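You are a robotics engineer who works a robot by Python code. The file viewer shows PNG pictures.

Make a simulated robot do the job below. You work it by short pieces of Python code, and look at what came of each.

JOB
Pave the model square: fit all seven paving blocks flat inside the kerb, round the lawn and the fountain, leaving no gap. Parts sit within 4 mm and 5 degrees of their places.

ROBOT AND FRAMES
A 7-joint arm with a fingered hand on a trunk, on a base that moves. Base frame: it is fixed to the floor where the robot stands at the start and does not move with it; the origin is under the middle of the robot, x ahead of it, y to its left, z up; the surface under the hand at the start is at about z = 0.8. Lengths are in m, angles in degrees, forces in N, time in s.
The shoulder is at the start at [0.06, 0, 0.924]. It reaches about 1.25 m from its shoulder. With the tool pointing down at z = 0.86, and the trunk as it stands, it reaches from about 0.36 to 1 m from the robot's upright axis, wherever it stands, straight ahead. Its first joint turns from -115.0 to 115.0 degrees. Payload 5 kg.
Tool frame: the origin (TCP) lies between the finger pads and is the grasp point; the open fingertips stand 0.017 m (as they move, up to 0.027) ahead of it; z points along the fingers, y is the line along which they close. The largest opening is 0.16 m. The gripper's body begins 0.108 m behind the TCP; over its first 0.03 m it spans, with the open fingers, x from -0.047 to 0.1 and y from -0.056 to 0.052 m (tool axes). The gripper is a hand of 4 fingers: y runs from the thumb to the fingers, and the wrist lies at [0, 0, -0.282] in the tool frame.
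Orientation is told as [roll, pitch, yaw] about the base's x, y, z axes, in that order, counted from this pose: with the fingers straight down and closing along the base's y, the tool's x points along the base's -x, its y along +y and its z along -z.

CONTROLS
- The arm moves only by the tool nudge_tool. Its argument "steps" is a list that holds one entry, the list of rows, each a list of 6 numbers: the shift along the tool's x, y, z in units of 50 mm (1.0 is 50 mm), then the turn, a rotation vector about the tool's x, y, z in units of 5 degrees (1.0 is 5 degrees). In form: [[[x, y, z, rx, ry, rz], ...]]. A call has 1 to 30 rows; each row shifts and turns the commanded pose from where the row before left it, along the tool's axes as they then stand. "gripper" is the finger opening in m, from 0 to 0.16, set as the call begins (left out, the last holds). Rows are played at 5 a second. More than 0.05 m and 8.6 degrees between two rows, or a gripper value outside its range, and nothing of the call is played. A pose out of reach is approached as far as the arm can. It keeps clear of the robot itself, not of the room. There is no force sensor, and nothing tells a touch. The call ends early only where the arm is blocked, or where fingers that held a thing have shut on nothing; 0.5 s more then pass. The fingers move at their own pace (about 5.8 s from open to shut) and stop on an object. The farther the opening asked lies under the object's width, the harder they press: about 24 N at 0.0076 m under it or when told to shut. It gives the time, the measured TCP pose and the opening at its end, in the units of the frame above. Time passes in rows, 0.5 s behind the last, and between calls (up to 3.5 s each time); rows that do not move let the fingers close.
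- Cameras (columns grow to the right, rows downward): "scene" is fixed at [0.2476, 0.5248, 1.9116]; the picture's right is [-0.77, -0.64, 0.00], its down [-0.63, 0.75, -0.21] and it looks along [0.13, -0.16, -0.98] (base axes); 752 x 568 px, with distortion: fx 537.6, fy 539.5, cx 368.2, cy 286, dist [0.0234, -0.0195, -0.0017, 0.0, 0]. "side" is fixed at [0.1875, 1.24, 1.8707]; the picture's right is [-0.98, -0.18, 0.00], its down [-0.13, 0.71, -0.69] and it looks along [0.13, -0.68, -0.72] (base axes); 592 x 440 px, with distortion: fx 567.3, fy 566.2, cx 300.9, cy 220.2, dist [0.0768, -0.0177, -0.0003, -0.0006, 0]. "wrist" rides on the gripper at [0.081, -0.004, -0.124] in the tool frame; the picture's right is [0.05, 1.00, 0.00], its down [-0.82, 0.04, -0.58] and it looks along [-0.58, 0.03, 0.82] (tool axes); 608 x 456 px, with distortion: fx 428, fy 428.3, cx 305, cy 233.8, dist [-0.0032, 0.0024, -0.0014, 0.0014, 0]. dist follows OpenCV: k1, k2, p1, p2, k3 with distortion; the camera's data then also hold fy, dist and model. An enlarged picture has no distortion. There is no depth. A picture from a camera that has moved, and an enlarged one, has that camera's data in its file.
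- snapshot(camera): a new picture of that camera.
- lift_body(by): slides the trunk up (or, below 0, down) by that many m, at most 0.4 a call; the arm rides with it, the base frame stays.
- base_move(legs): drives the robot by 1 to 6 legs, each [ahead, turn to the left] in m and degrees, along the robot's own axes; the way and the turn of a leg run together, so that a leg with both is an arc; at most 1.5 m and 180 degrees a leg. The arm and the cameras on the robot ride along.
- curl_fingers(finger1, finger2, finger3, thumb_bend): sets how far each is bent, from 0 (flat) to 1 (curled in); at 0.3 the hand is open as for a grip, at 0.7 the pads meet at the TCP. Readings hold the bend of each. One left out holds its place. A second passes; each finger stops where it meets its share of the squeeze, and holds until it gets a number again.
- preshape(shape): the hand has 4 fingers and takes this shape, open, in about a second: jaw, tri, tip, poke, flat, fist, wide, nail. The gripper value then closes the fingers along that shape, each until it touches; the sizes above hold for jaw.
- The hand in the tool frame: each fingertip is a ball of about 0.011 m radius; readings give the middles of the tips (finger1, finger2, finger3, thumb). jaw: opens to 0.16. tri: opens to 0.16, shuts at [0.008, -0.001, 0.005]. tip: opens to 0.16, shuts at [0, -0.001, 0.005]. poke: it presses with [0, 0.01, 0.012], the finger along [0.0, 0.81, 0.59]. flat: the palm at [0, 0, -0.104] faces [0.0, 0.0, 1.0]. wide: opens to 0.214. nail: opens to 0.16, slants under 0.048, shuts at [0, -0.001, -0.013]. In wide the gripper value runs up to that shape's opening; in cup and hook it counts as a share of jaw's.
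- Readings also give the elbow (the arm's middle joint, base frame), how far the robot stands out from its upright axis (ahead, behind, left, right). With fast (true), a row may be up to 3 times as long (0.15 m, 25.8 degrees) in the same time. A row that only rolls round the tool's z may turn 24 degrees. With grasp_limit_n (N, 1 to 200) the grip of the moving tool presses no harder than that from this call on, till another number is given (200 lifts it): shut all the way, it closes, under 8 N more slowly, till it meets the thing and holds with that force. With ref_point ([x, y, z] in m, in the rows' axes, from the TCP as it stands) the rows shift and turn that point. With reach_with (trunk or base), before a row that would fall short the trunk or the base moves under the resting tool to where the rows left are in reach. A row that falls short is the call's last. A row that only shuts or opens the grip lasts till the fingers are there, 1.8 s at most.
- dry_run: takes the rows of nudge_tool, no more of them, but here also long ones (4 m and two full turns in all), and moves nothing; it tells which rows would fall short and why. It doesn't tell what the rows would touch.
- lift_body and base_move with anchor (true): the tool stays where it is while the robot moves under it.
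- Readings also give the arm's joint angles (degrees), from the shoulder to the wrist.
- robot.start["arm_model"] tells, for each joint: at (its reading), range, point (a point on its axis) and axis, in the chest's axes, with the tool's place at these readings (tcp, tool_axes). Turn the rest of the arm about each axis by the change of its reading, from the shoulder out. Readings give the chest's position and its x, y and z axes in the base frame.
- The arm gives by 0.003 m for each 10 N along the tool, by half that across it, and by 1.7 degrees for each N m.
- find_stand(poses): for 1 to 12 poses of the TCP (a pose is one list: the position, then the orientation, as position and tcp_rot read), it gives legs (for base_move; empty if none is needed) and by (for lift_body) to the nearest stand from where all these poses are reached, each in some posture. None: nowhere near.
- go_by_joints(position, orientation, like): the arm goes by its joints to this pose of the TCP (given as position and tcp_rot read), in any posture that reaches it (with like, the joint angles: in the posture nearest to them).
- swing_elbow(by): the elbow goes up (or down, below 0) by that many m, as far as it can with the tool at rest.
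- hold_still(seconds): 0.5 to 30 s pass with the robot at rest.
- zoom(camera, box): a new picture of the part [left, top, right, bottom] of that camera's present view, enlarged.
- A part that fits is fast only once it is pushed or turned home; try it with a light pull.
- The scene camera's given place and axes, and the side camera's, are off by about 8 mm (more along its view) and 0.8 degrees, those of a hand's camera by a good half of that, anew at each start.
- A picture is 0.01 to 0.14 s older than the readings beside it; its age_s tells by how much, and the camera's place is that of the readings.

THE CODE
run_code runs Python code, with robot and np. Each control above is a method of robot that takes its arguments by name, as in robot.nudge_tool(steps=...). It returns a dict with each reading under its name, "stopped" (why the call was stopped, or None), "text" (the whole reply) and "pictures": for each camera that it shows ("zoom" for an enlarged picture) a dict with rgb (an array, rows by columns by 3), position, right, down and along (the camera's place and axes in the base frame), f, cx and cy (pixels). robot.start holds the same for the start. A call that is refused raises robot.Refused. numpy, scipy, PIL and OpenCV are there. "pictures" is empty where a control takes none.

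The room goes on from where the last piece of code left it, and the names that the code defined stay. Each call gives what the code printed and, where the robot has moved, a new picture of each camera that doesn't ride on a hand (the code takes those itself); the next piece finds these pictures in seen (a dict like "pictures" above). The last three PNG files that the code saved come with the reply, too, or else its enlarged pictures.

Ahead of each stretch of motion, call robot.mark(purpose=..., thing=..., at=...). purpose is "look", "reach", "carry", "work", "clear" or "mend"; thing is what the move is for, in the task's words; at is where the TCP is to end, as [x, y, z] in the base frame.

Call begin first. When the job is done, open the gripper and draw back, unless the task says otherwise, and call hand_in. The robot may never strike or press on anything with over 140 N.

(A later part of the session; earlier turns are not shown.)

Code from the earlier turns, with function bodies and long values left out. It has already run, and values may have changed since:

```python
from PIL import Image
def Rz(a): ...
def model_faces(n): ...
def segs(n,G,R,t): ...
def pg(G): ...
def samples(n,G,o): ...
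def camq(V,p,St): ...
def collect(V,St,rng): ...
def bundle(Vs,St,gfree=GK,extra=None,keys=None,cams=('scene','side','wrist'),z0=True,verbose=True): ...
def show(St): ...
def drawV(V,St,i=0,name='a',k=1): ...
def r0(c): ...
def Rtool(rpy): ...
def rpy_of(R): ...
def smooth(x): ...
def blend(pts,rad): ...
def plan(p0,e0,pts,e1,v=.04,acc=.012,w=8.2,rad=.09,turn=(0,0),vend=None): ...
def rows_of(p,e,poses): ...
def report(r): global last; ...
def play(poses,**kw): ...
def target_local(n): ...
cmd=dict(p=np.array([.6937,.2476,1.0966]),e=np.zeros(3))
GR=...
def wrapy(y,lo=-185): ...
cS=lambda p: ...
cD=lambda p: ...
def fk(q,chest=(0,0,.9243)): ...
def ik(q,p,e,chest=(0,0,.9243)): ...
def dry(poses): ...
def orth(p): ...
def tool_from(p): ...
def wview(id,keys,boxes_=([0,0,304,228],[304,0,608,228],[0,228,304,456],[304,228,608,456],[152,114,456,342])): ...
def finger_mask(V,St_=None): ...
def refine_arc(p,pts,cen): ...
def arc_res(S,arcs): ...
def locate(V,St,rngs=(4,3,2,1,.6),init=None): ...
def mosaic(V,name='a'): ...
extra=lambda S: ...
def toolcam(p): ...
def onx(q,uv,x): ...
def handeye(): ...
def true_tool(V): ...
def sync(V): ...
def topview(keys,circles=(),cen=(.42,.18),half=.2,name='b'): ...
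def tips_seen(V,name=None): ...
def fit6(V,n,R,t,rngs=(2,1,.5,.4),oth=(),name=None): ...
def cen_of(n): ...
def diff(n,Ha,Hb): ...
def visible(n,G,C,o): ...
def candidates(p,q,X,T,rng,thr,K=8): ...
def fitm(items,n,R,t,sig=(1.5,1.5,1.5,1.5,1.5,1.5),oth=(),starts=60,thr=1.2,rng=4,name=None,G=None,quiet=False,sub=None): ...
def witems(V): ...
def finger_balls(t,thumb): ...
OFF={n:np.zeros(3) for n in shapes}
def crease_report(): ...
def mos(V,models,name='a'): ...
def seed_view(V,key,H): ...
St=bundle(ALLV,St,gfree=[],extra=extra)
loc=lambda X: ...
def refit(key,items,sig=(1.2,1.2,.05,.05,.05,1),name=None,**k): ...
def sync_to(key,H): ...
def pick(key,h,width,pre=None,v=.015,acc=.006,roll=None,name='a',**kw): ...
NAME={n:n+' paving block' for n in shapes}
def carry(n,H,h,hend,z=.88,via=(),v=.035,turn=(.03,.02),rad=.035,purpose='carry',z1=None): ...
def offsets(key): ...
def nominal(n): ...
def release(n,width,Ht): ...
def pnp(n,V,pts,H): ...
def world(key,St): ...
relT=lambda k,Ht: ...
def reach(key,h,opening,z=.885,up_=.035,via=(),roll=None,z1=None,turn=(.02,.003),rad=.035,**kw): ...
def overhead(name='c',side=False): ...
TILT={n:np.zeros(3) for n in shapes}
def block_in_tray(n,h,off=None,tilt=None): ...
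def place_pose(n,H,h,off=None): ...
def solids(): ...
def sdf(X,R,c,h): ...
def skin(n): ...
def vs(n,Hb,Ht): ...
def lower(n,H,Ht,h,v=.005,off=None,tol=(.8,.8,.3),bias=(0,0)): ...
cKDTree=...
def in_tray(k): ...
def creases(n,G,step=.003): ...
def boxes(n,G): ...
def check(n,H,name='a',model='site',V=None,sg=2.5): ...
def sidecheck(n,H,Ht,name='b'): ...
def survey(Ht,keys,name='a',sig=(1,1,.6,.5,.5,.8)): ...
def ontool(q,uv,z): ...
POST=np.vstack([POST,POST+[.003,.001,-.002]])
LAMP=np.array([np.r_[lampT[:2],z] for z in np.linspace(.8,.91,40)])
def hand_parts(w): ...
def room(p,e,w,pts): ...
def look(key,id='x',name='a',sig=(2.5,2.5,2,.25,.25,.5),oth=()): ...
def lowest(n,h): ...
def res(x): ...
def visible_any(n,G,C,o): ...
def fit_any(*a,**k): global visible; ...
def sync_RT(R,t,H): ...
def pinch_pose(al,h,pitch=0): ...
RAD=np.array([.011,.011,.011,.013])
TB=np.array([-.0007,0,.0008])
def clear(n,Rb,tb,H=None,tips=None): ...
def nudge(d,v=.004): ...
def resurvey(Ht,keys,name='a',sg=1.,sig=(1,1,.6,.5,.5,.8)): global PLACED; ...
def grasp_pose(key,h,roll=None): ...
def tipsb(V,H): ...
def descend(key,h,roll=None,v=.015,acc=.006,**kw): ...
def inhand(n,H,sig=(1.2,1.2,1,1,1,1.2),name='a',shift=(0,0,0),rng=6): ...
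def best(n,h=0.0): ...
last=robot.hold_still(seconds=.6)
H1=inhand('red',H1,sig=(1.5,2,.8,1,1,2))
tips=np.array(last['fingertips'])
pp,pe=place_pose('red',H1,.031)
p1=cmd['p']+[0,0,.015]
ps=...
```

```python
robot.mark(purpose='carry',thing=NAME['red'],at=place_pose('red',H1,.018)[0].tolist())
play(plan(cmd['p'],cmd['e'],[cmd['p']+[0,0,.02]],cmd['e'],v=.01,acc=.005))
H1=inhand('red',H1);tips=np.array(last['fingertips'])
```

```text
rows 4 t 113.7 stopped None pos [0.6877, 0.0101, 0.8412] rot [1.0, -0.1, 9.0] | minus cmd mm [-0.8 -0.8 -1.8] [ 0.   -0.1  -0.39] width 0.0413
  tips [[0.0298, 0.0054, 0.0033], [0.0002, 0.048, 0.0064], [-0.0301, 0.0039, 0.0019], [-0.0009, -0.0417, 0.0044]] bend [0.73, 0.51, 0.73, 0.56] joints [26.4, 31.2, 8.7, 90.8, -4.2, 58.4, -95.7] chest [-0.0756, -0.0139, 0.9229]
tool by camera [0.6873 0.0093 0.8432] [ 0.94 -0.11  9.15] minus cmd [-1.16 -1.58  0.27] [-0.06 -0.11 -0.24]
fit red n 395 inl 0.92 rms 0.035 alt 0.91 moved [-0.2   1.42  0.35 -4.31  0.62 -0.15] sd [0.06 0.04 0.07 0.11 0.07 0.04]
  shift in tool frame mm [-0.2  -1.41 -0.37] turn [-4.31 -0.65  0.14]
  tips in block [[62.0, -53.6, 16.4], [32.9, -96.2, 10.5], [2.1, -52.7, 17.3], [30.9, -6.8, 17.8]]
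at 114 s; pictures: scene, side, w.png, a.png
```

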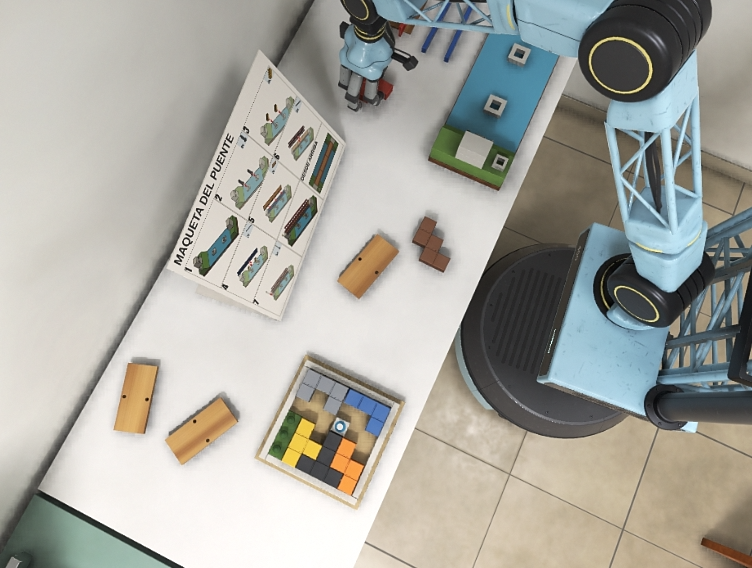

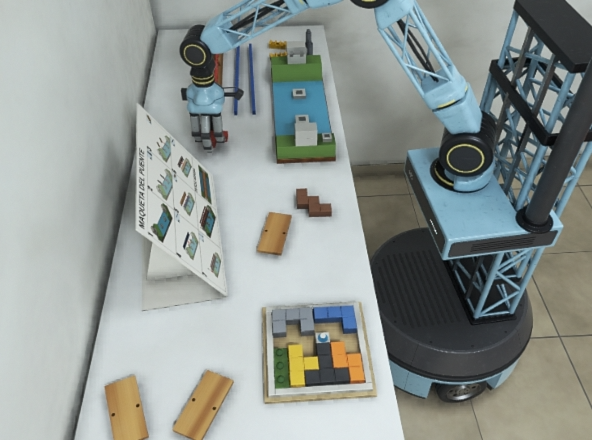

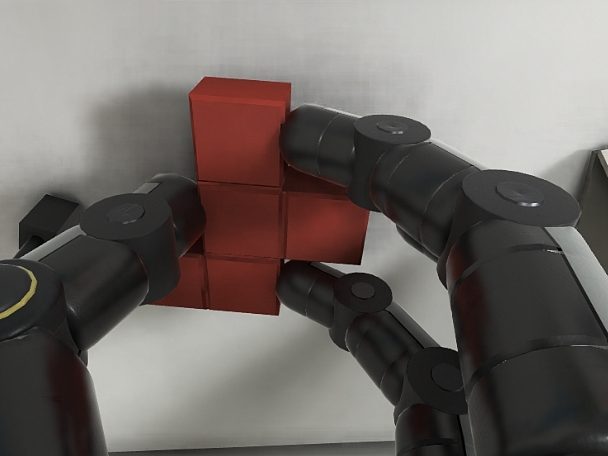

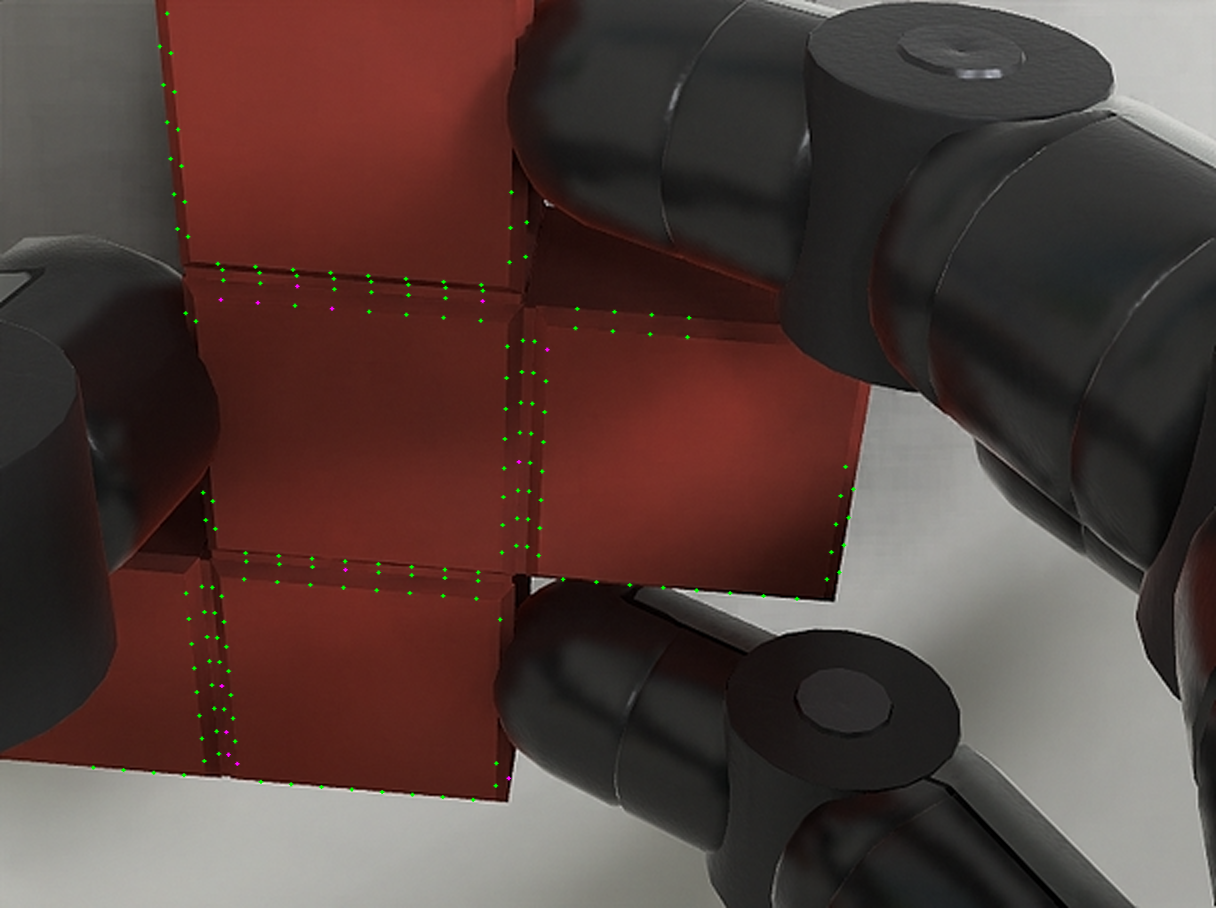

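```python
last=robot.curl_fingers(finger1=.713,finger3=.711);report(last)
H1=inhand('red',H1,sig=(1.2,2,1,3,1,1.2));tips=np.array(last['fingertips'])
```

```text
t 115.0 stopped None pos [0.6876, 0.0102, 0.8417] rot [1.0, -0.1, 9.0] | minus cmd mm [-0.9 -0.7 -1.3] [ 0.   -0.1  -0.39] width 0.0397
  tips [[0.0304, 0.0084, 0.0053], [0.0002, 0.048, 0.0064], [-0.0305, 0.0081, 0.0052], [-0.0004, -0.0379, 0.004]] bend [0.71, 0.51, 0.71, 0.57] joints [26.4, 31.1, 8.7, 90.8, -4.2, 58.4, -95.7] chest [-0.0757, -0.0138, 0.9229]
tool by camera [0.6872 0.0094 0.8438] [ 0.89 -0.14  9.14] minus cmd [-1.28 -1.49  0.8 ] [-0.11 -0.14 -0.25]
fit red n 393 inl 0.08 rms 0.075 alt 1.0 moved [-0.04 -3.52 -0.11  4.18  0.1   0.62] sd [0.47 0.28 0.46 0.85 0.69 0.23]
  shift in tool frame mm [-0.07  3.53 -0.1 ] turn [ 4.18 -0.1  -0.57]
  tips in block [[62.5, -52.3, 16.0], [32.2, -91.9, 15.1], [1.6, -51.9, 15.4], [31.7, -5.9, 16.3]]
at 115 s; pictures: scene, side, w.png, a.png
```

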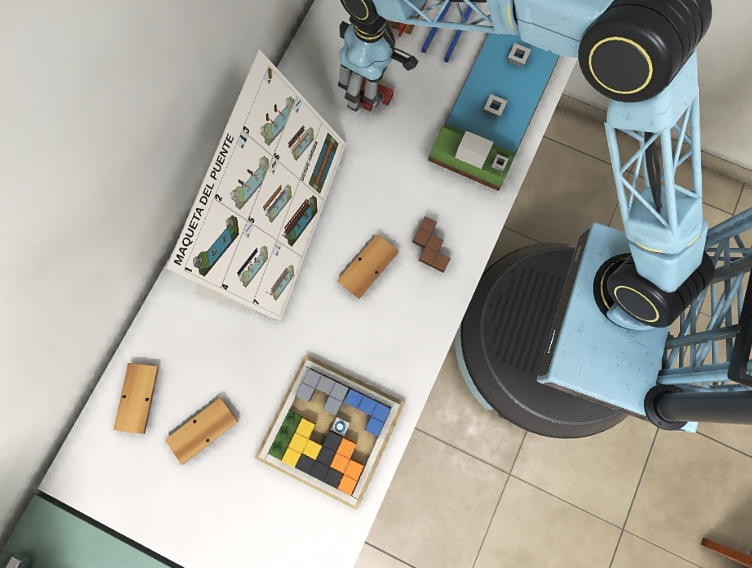

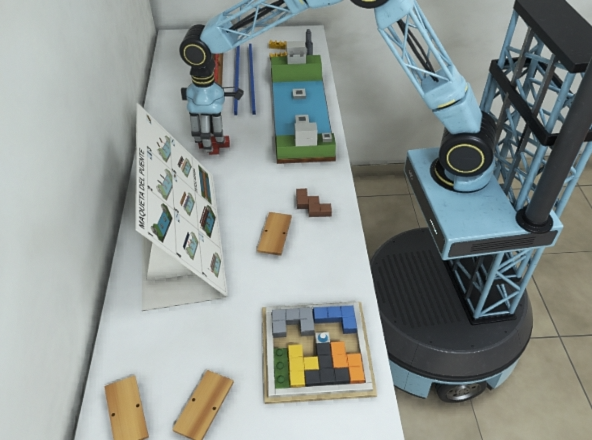

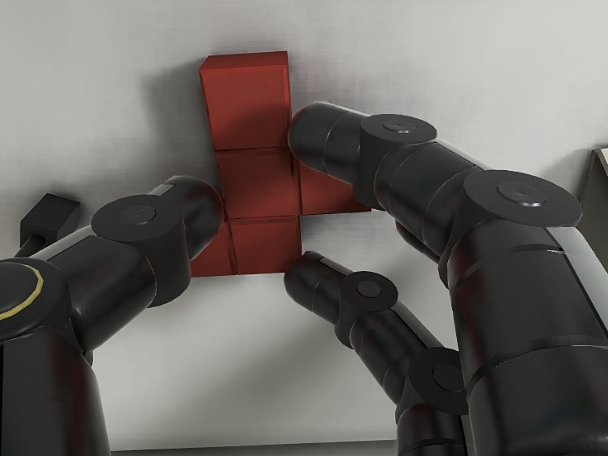

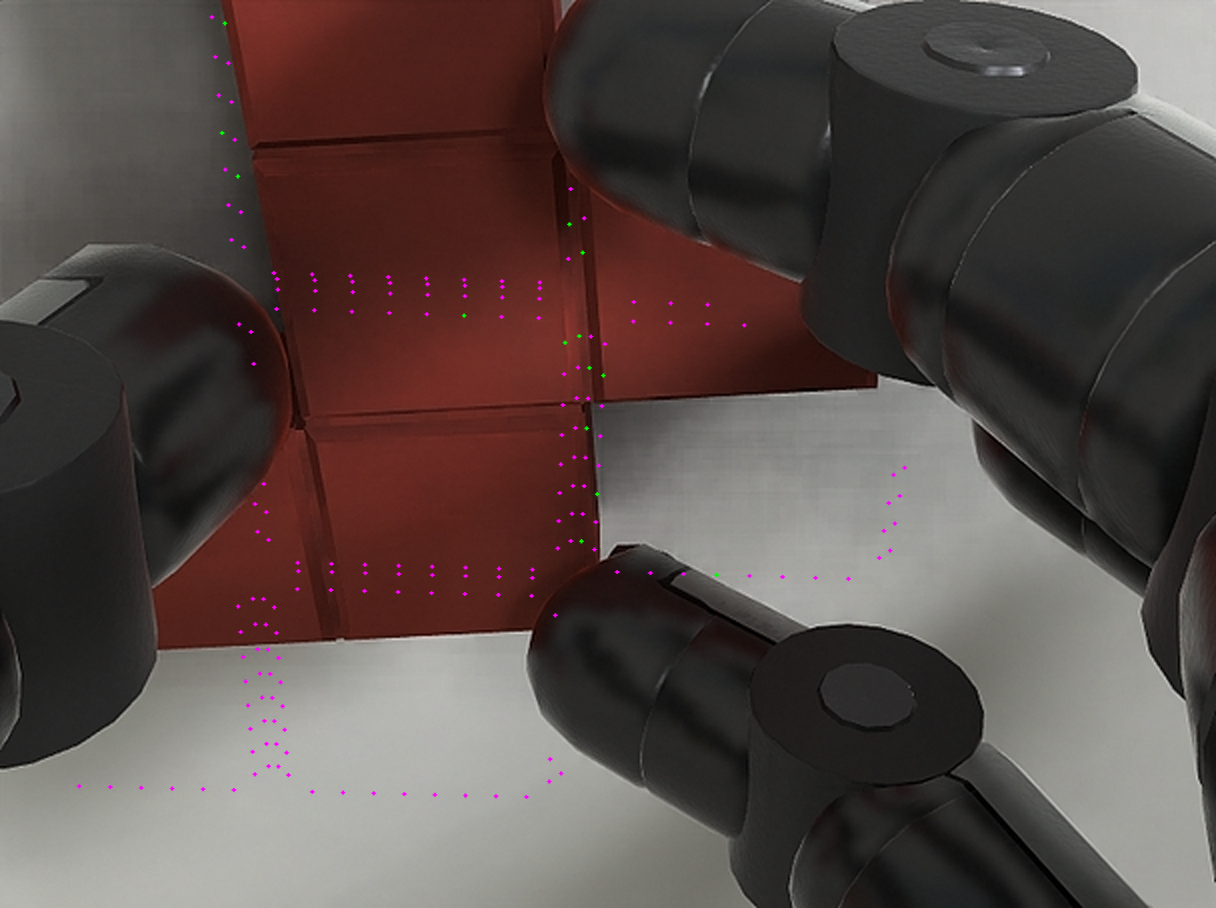

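```python
V=wview('x',['red']);n,R,t=world('red',St);Rt=Rtool(cmd['e'])
tp=cmd['p']+[-.0013,-.0015,.0008]
res_=[]
for dx in(0,4,8):
  for dyaw in(0,4,8):
    c=R@cen_of(n)+t;R2=Rz(St['pose']['red'][2]+dyaw);t2=c+Rt@[dx/1000,0,0]-R2@cen_of(n)
    Hc=fitm(witems(V),n,Rt.T@R2,Rt.T@(t2-tp),sig=(2.5,2.5,.8,.3,.3,2),starts=300,rng=7);res_.append(((abs(fitm.last[1])<2*fitm.last[5]).mean(),Hc))
H=max(res_,key=lambda x:x[0])[1];H=fitm(witems(V),n,*H,sig=(1,1,.8,.3,.3,1),name='a');tipsb(V,H)
Rb=Rt@H[0];tb=Rt@H[1]+tp;print(tb,np.degrees(np.arctan2(Rb[1,0],Rb[0,0])),Rb[2])
```

```text
tool by camera [0.6872 0.0094 0.8438] [ 0.89 -0.14  9.14] minus cmd [-1.28 -1.49  0.8 ] [-0.11 -0.14 -0.25]
fit red n 369 inl 0.22 rms 0.079 alt 0.95 moved [ 3.32 -0.24  0.07  0.07  0.04 -0.79] sd [0.23 0.09 0.32 0.25 0.21 0.2 ]
fit red n 407 inl 0.85 rms 0.032 alt 0.69 moved [ 4.57  1.29  0.37 -0.06 -0.07  1.96] sd [0.07 0.04 0.1  0.11 0.09 0.04]
fit red n 413 inl 0.61 rms 0.047 alt 0.9 moved [ 4.28  1.01  0.2  -0.02 -0.63 -2.15] sd [0.12 0.05 0.15 0.13 0.12 0.04]
fit red n 395 inl 0.32 rms 0.086 alt 0.94 moved [0.62 1.98 0.46 0.11 0.14 4.06] sd [0.15 0.09 0.2  0.24 0.17 0.1 ]
fit red n 411 inl 0.85 rms 0.032 alt 0.73 moved [ 0.59  1.56  0.38 -0.06 -0.08  1.96] sd [0.07 0.04 0.1  0.1  0.09 0.04]
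fit red n 413 inl 0.85 rms 0.032 alt 0.7 moved [ 0.69  1.5   0.38 -0.06 -0.07 -2.04] sd [0.07 0.04 0.1  0.1  0.09 0.04]
fit red n 366 inl 0.52 rms 0.075 alt 0.81 moved [-3.24 -0.5   0.54  0.11 -0.04  5.26] sd [0.12 0.07 0.16 0.2  0.14 0.12]
fit red n 414 inl 0.86 rms 0.032 alt 0.67 moved [-3.4   1.84  0.39 -0.06 -0.08  1.96] sd [0.07 0.04 0.1  0.1  0.09 0.04]
fit red n 409 inl 0.85 rms 0.032 alt 0.63 moved [-3.26  2.06  0.39 -0.06 -0.08 -2.04] sd [0.07 0.04 0.1  0.1  0.09 0.04]
fit red n 413 inl 0.85 rms 0.031 alt 0.66 moved [ 0.   -0.    0.   -0.   -0.01 -0.  ] sd [0.07 0.04 0.09 0.1  0.09 0.04]
  tips in block [[56.1, -55.3, 36.0], [21.9, -91.6, 35.6], [-4.4, -48.7, 36.2], [30.3, -6.1, 36.6]]
[ 0.7252 -0.0256  0.8017] -164.65075262622045 [ 0.0015 -0.001   1.    ]
at 115 s; pictures: w.png, a.png
```

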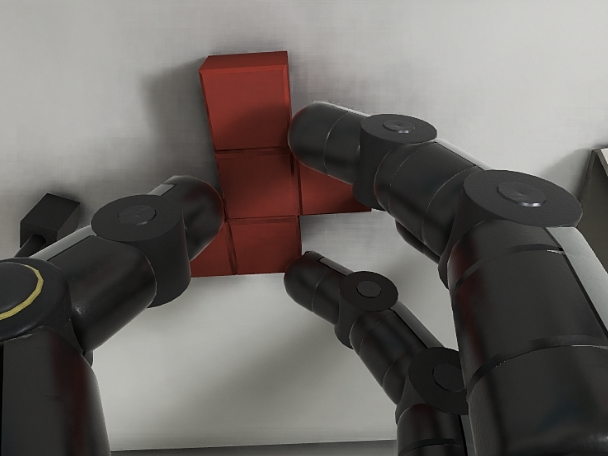

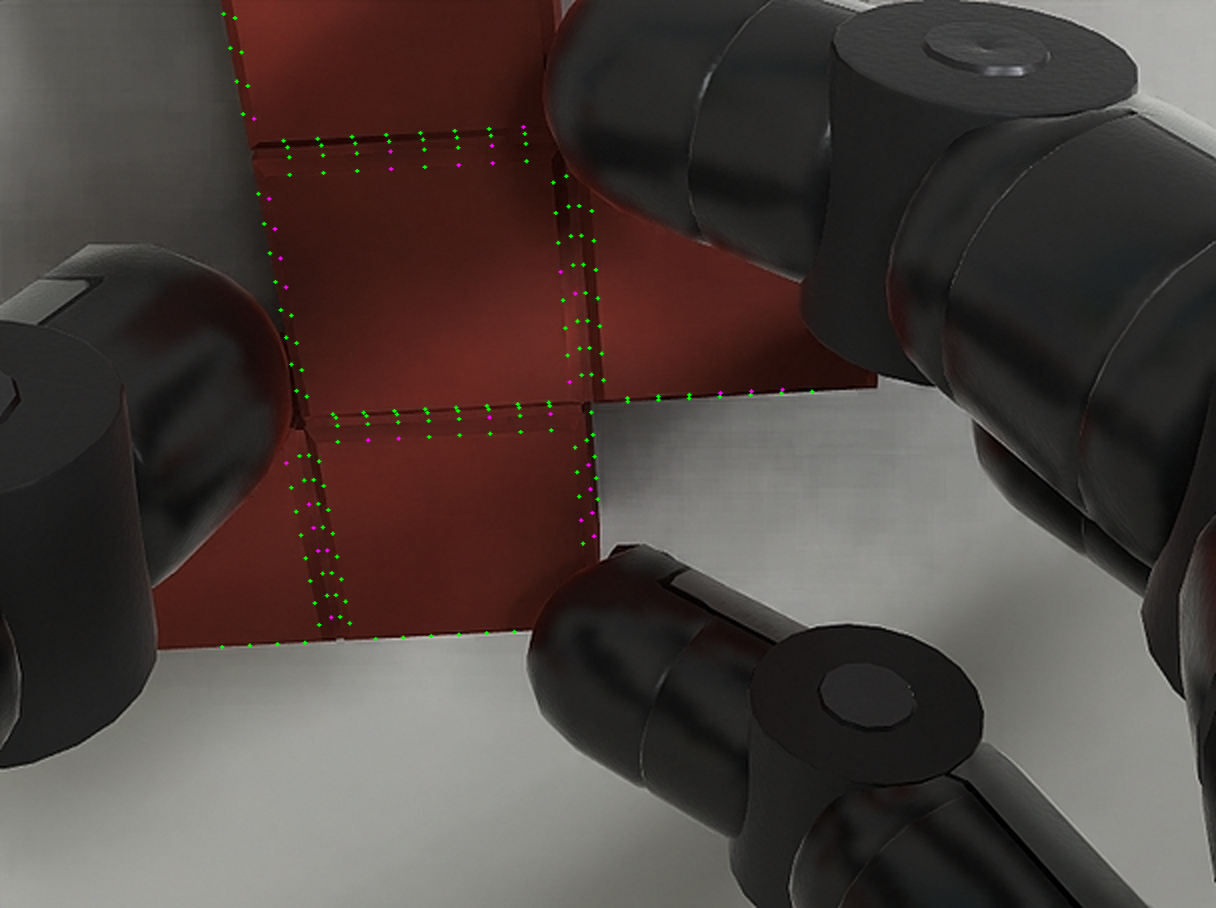

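```python
St['pose']['red#2']=np.r_[tb[:2],np.degrees(np.arctan2(Rb[1,0],Rb[0,0]))]
sync_to('red#2',H)
GR['red']=((1.28,1.03),180,2,'jaw')
gp,ge=grasp_pose('red#2',.0142,1.2);print(gp,ge,room(gp,ge,.058,LAMP),room(gp,ge,.086,POST))
assert room(gp,ge,.058,LAMP)['thumb']>15
robot.mark(purpose='mend',thing=NAME['red'],at=gp.tolist())
last=robot.curl_fingers(finger1=.645,finger2=.495,finger3=.645,thumb_bend=.56);report(last)
H0,tips=descend('red#2',.0142,1.2,v=.006,acc=.004,grasp_limit_n=16) if False else (None,None)
ps=plan(cmd['p'],cmd['e'],[np.r_[gp[:2],cmd['p'][2]-.003],gp],ge,v=.007,acc=.004,turn=(0,.017),rad=.003)
n,Rb,tb=world('red#2',St);tp_=np.array(last['fingertips'])+TB;T=cKDTree(skin('red'))
for p,e in ps: print(p.round(4),e.round(1),((T.query((tp_@Rtool(e).T+p-tb)@Rb)[0]-RAD)*1000).round(1))
```

```text
seen tool [0.6871 0.0094 0.8434] [ 0.95 -0.09  9.39] minus cmd [-1.37 -1.47  0.39] [-0.05 -0.09  0.  ]
[0.6844 0.0035 0.8214] [ 1.2     0.     15.3492] {'f1': 134, 'f2': 127, 'f3': 126, 'thumb': 22, 'palm': 52, 'cam': 98, 'wrist': 98} {'f1': 63, 'f2': 52, 'f3': 49, 'thumb': 172, 'palm': 96, 'cam': 128, 'wrist': 137}
t 115.9 stopped None pos [0.6876, 0.0102, 0.8416] rot [1.0, -0.1, 9.0] | minus cmd mm [ 0.5  0.8 -1.8] [ 0.05 -0.01 -0.39] width 0.0555
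  tips [[0.0297, 0.0226, 0.0074], [0.0001, 0.0525, 0.0069], [-0.0302, 0.0218, 0.0052], [0.0, -0.0405, 0.004]] bend [0.64, 0.49, 0.64, 0.56] joints [26.4, 31.1, 8.7, 90.8, -4.2, 58.4, -95.7] chest [-0.0757, -0.0138, 0.9229]
[0.6865 0.008  0.8426] [ 1.  -0.1 10.3] [ 7.1 14.8 12.9  7.9]
[0.6848 0.0042 0.8402] [ 1.2 -0.  14.3] [ 8.2 10.6  9.8  8.4]
[0.6844 0.0035 0.8341] [ 1.2 -0.  15.3] [6.1 7.2 5.7 5.1]
[0.6844 0.0035 0.8279] [ 1.2 -0.  15.3] [5.2 6.  3.9 3.5]
[0.6844 0.0035 0.8231] [ 1.2 -0.  15.3] [5.2 6.  3.8 3.5]
[0.6844 0.0035 0.8214] [ 1.2  0.  15.3] [5.2 6.  3.8 3.5]
at 116 s; pictures: scene, side
```

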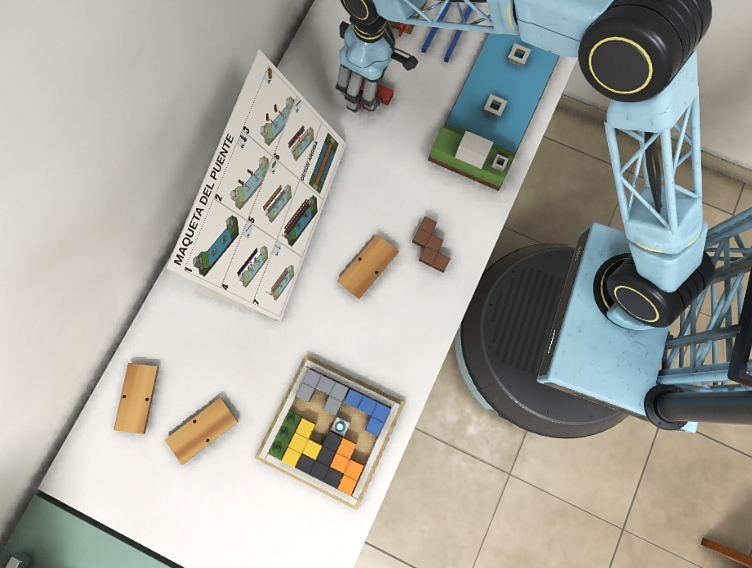

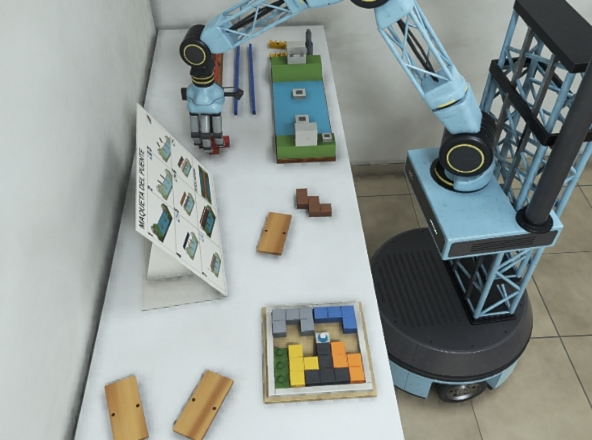

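```python
play(ps,grasp_limit_n=16)
V=wview('x',['red#2']);Rt=Rtool(cmd['e']);Hn=(Rt.T@Rb,Rt.T@(tb-cmd['p']))
H0=fitm(witems(V),'red',*Hn,sig=(1.2,1.2,1,.3,.3,.5),starts=250,name='a');diff('red',Hn,H0);tipsb(V,H0)
```

```text
rows 6 t 117.4 stopped None pos [0.6861, 0.0051, 0.8188] rot [1.2, 0.1, 15.2] | minus cmd mm [ 1.7  1.6 -2.6] [ 0.    0.1  -0.15] width 0.0552
  tips [[0.0297, 0.0226, 0.0074], [0.0001, 0.0525, 0.0069], [-0.0302, 0.0218, 0.0052], [0.0, -0.0405, 0.004]] bend [0.64, 0.49, 0.64, 0.56] joints [26.3, 32.3, 7.8, 92.0, -3.7, 56.4, -102.7] chest [-0.0757, -0.0138, 0.923]
tool by camera [0.6845 0.0039 0.8201] [ 1.2   0.17 15.14] minus cmd [ 0.07  0.47 -1.3 ] [ 0.    0.17 -0.21]
fit red n 476 inl 0.95 rms 0.035 alt 0.66 moved [ 0.62 -0.46  0.57  0.03  0.1  -0.06] sd [0.06 0.03 0.07 0.08 0.07 0.03]
  shift in tool frame mm [ 0.62  0.47 -0.56] turn [ 0.03 -0.1   0.06]
  tips in block [[60.0, -61.0, 11.8], [30.4, -91.0, 12.9], [0.1, -60.3, 13.9], [30.2, 2.1, 13.8]]
at 117 s; pictures: scene, side, w.png, a.png
```

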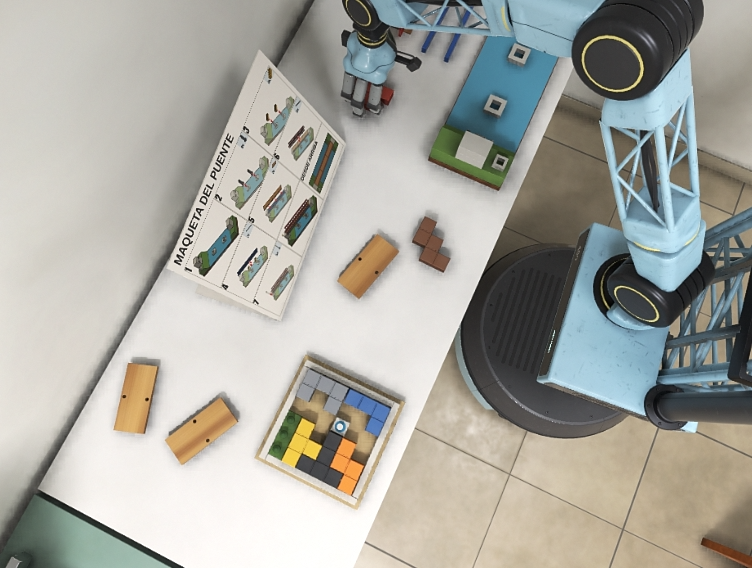

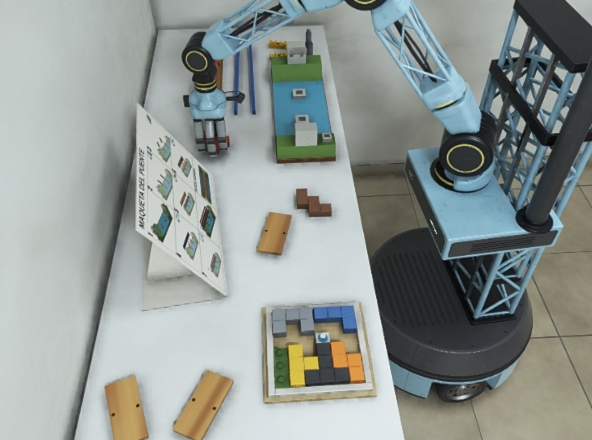

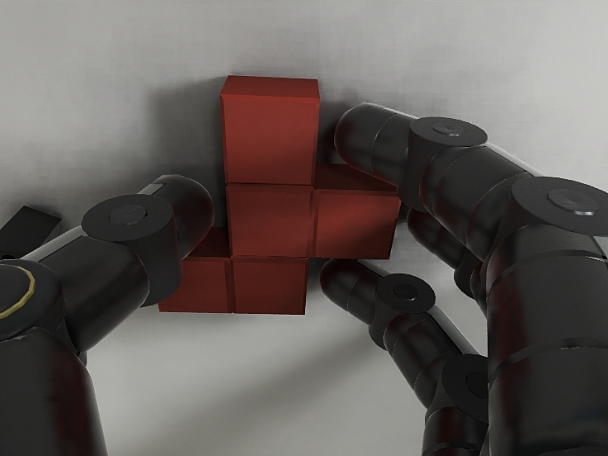

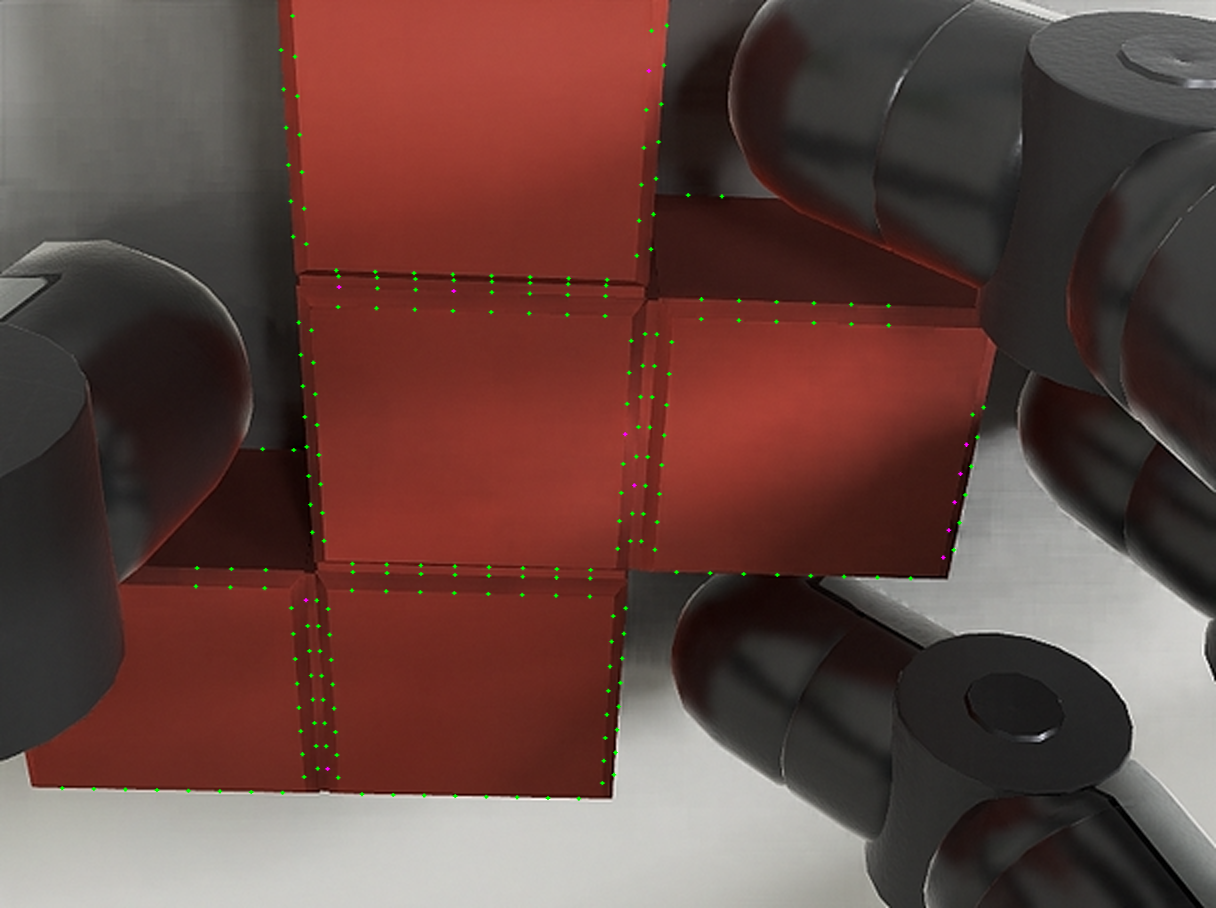

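```python
play([(cmd['p']+[0,0,.0013],cmd['e'])])
H0=inhand('red',H0,sig=(1,1,1,.3,.3,.4),shift=(0,0,1.3))
print('faces in tool y',[((H0[0]@np.array(q)/1000+H0[1])*1000).round(1).tolist() for q in([60,-44.5,15],[30,-74.5,15],[0,-44.5,15],[30,-15.5,15])])
```

```text
rows 1 t 118.0 stopped None pos [0.6852, 0.0046, 0.821] rot [1.2, 0.1, 15.2] | minus cmd mm [ 0.8  1.1 -1.7] [ 0.    0.1  -0.15] width 0.0552
  tips [[0.0297, 0.0226, 0.0074], [0.0001, 0.0525, 0.0069], [-0.0302, 0.0218, 0.0052], [0.0, -0.0405, 0.004]] bend [0.64, 0.49, 0.64, 0.56] joints [26.3, 32.2, 7.8, 92.0, -3.7, 56.5, -102.7] chest [-0.0757, -0.0139, 0.923]
tool by camera [0.6851 0.004  0.8217] [ 1.18  0.01 15.11] minus cmd [ 0.62  0.58 -0.98] [-0.02  0.01 -0.24]
fit red n 467 inl 0.93 rms 0.037 alt 0.65 moved [-0.41  0.67  0.89 -0.02 -0.06  0.  ] sd [0.06 0.03 0.07 0.08 0.07 0.03]
  shift in tool frame mm [-0.41 -0.65  0.4 ] turn [-0.02  0.06 -0.  ]
  tips in block [[60.4, -61.7, 12.2], [30.8, -91.6, 13.3], [0.5, -60.9, 14.3], [30.6, 1.4, 14.2]]
faces in tool y [[28.6, 5.5, 5.0], [-1.4, 35.4, 5.6], [-31.4, 5.4, 5.0], [-1.4, -23.6, 4.4]]
at 118 s; pictures: scene, side, w.png, a.png
```

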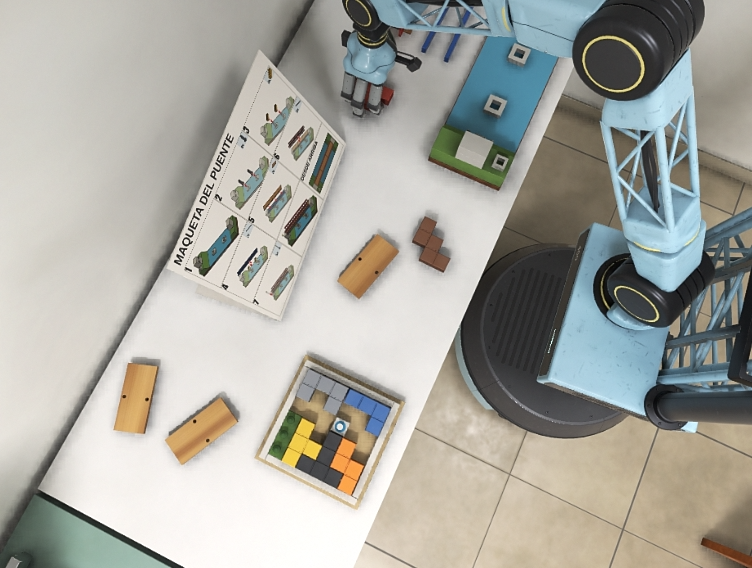

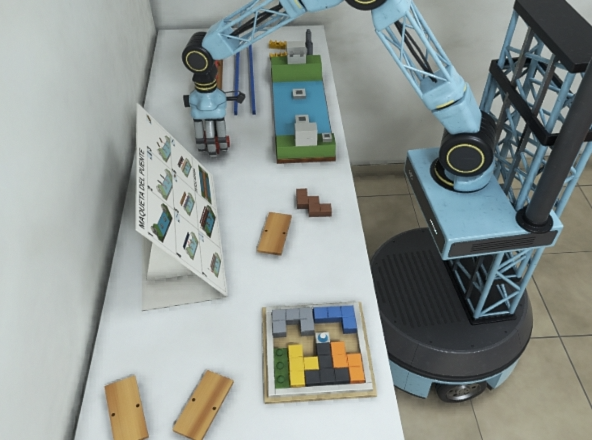

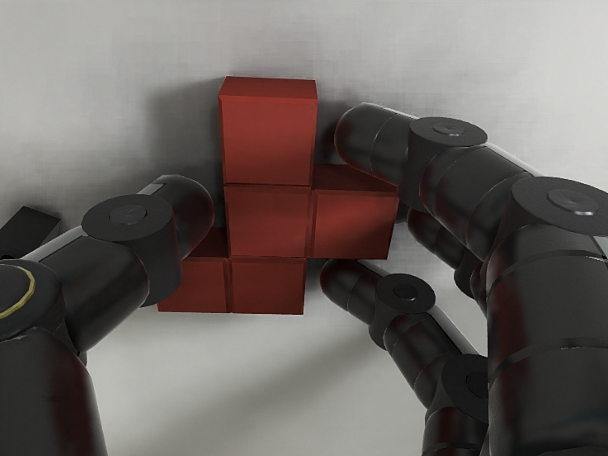

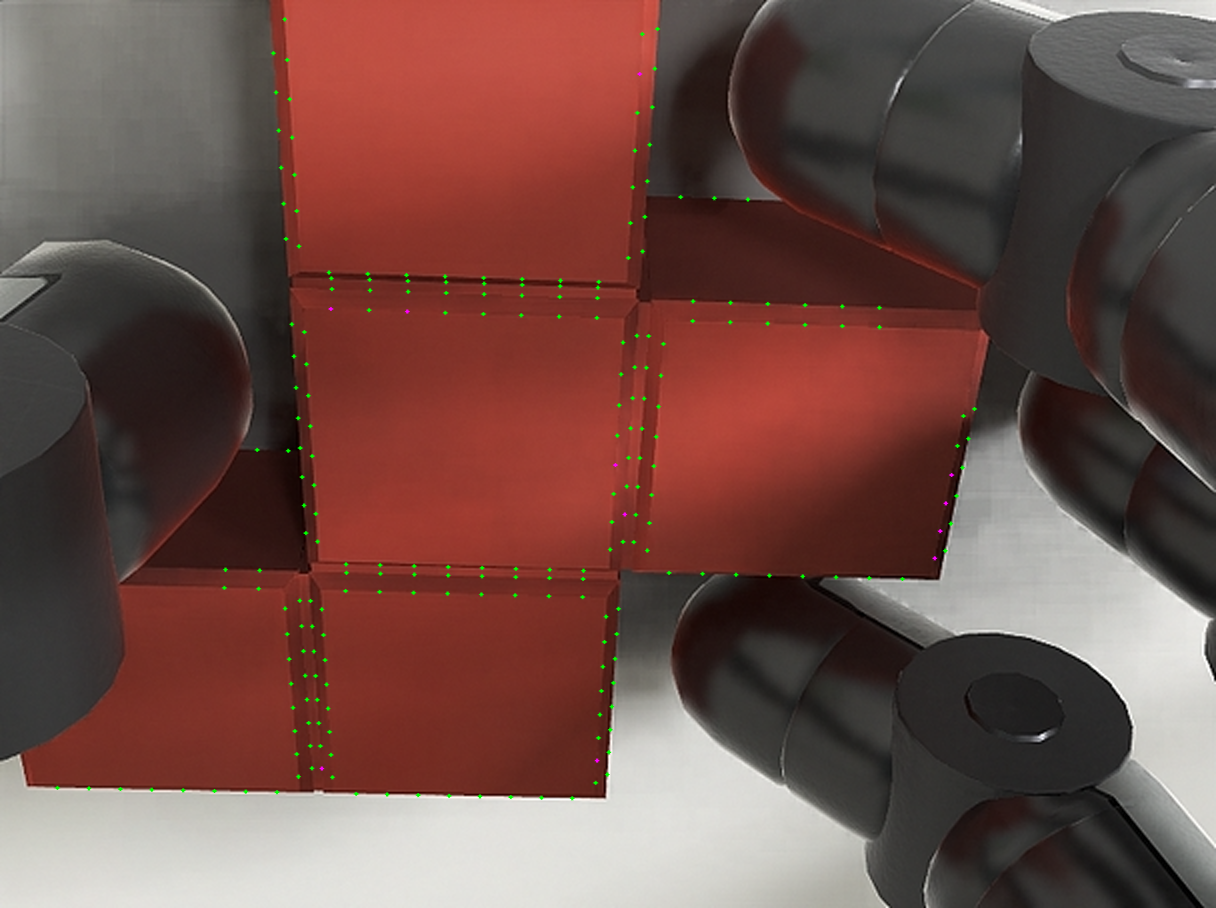

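```python
last=robot.curl_fingers(finger1=.69,finger2=.538,finger3=.69,thumb_bend=.606);report(last)
H1=inhand('red',H0,sig=(1,1.5,1,1,1,1));tips=np.array(last['fingertips'])
```

```text
t 119.2 stopped None pos [0.6851, 0.0049, 0.8211] rot [1.2, 0.0, 15.2] | minus cmd mm [ 0.7  1.4 -1.6] [ 0.    0.   -0.15] width 0.0419
  tips [[0.0298, 0.0141, 0.0068], [-0.0006, 0.0438, 0.0072], [-0.0302, 0.014, 0.0073], [0.0001, -0.0346, 0.0049]] bend [0.68, 0.53, 0.68, 0.6] joints [26.3, 32.2, 7.8, 92.0, -3.6, 56.5, -102.7] chest [-0.0757, -0.0138, 0.923]
tool by camera [0.685  0.0043 0.8218] [ 1.18  0.01 15.13] minus cmd [ 0.52  0.82 -0.87] [-0.02  0.01 -0.22]
fit red n 421 inl 0.91 rms 0.039 alt 0.68 moved [ 0.03  0.36 -0.18  0.01  0.03  0.08] sd [0.07 0.03 0.08 0.1  0.08 0.03]
  shift in tool frame mm [ 0.03 -0.36  0.17] turn [ 0.01 -0.03 -0.09]
  tips in block [[60.4, -53.6, 12.8], [30.0, -83.3, 13.0], [0.4, -53.5, 12.2], [30.8, -4.9, 13.6]]
at 119 s; pictures: scene, side, w.png, a.png
```

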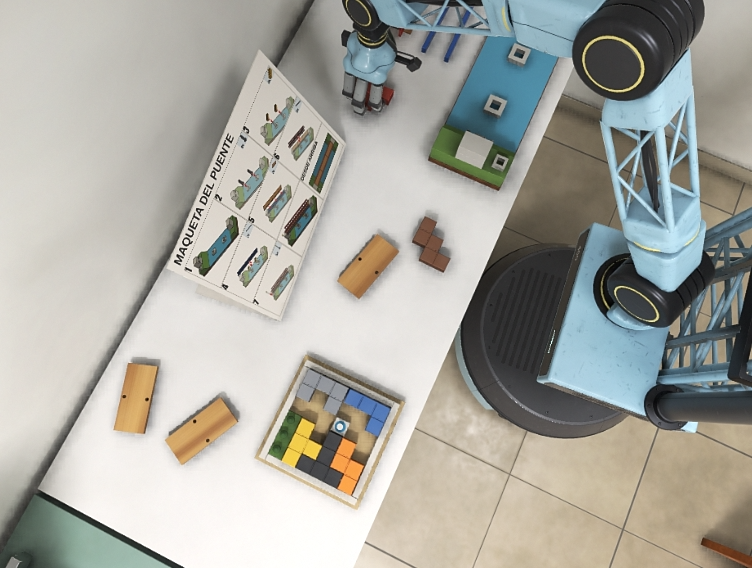

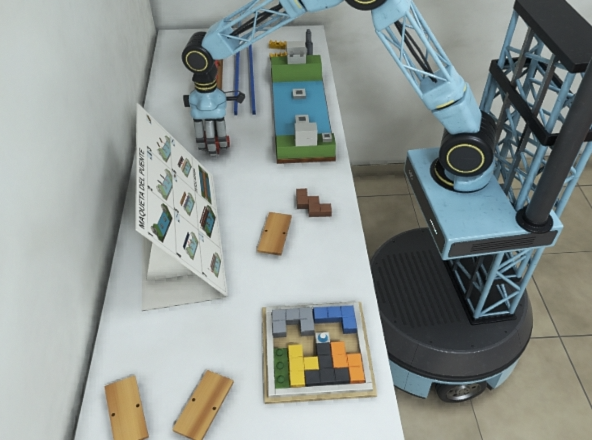

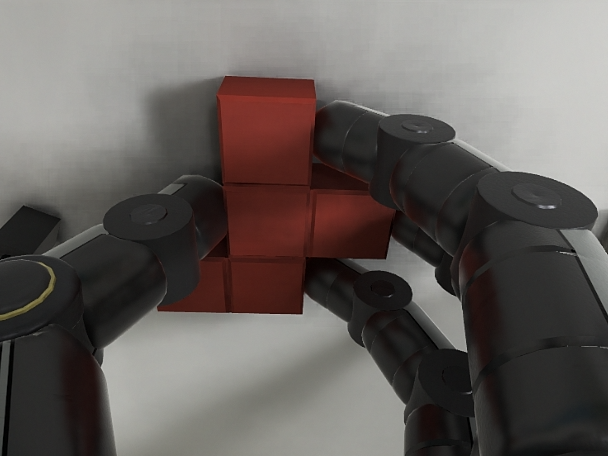

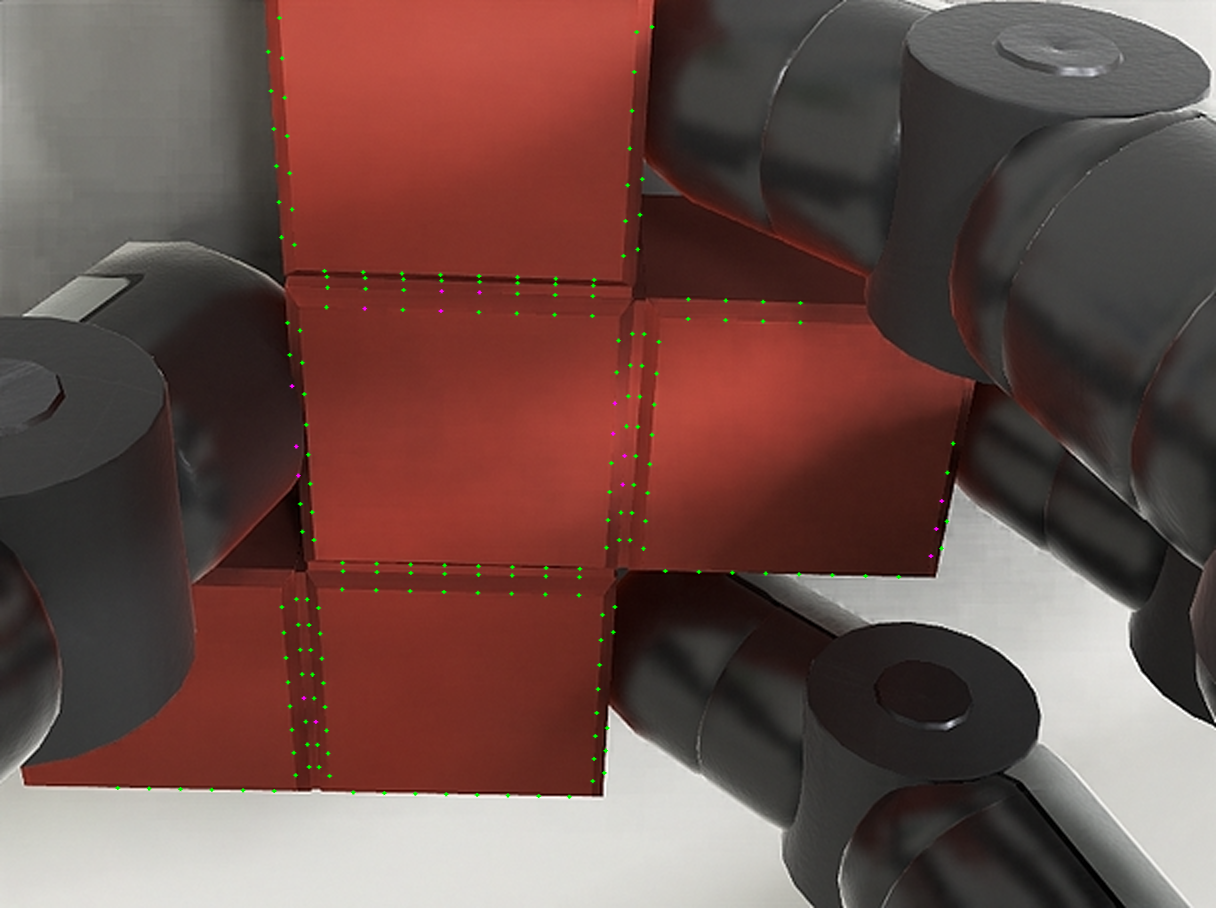

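```python
robot.mark(purpose='carry',thing=NAME['red'],at=place_pose('red',H1,.02)[0].tolist())
play(plan(cmd['p'],cmd['e'],[cmd['p']+[0,0,.018]],cmd['e'],v=.009,acc=.005))
H1=inhand('red',H1);tips=np.array(last['fingertips'])
```

```text
rows 4 t 120.4 stopped None pos [0.6863, 0.0055, 0.8396] rot [1.2, 0.1, 15.2] | minus cmd mm [ 1.9  2.  -1.1] [ 0.    0.1  -0.15] width 0.0416
  tips [[0.0296, 0.0125, 0.007], [-0.0006, 0.0438, 0.0072], [-0.03, 0.0141, 0.0081], [0.0001, -0.0346, 0.0049]] bend [0.68, 0.53, 0.68, 0.6] joints [26.4, 31.2, 8.0, 91.1, -3.5, 58.4, -102.7] chest [-0.0757, -0.0138, 0.923]
tool by camera [0.6862 0.0043 0.8417] [ 1.16  0.06 15.15] minus cmd [1.71 0.86 1.05] [-0.04  0.06 -0.2 ]
fit red n 412 inl 0.93 rms 0.039 alt 0.67 moved [ 0.16  0.83 -0.44  0.23 -0.71  0.06] sd [0.07 0.03 0.08 0.1  0.07 0.03]
  shift in tool frame mm [ 0.16 -0.84  0.43] turn [ 0.23  0.71 -0.05]
  tips in block [[60.2, -52.8, 12.6], [30.0, -84.1, 13.6], [0.6, -54.4, 12.2], [30.8, -5.6, 13.9]]
at 120 s; pictures: scene, side, w.png, a.png
```

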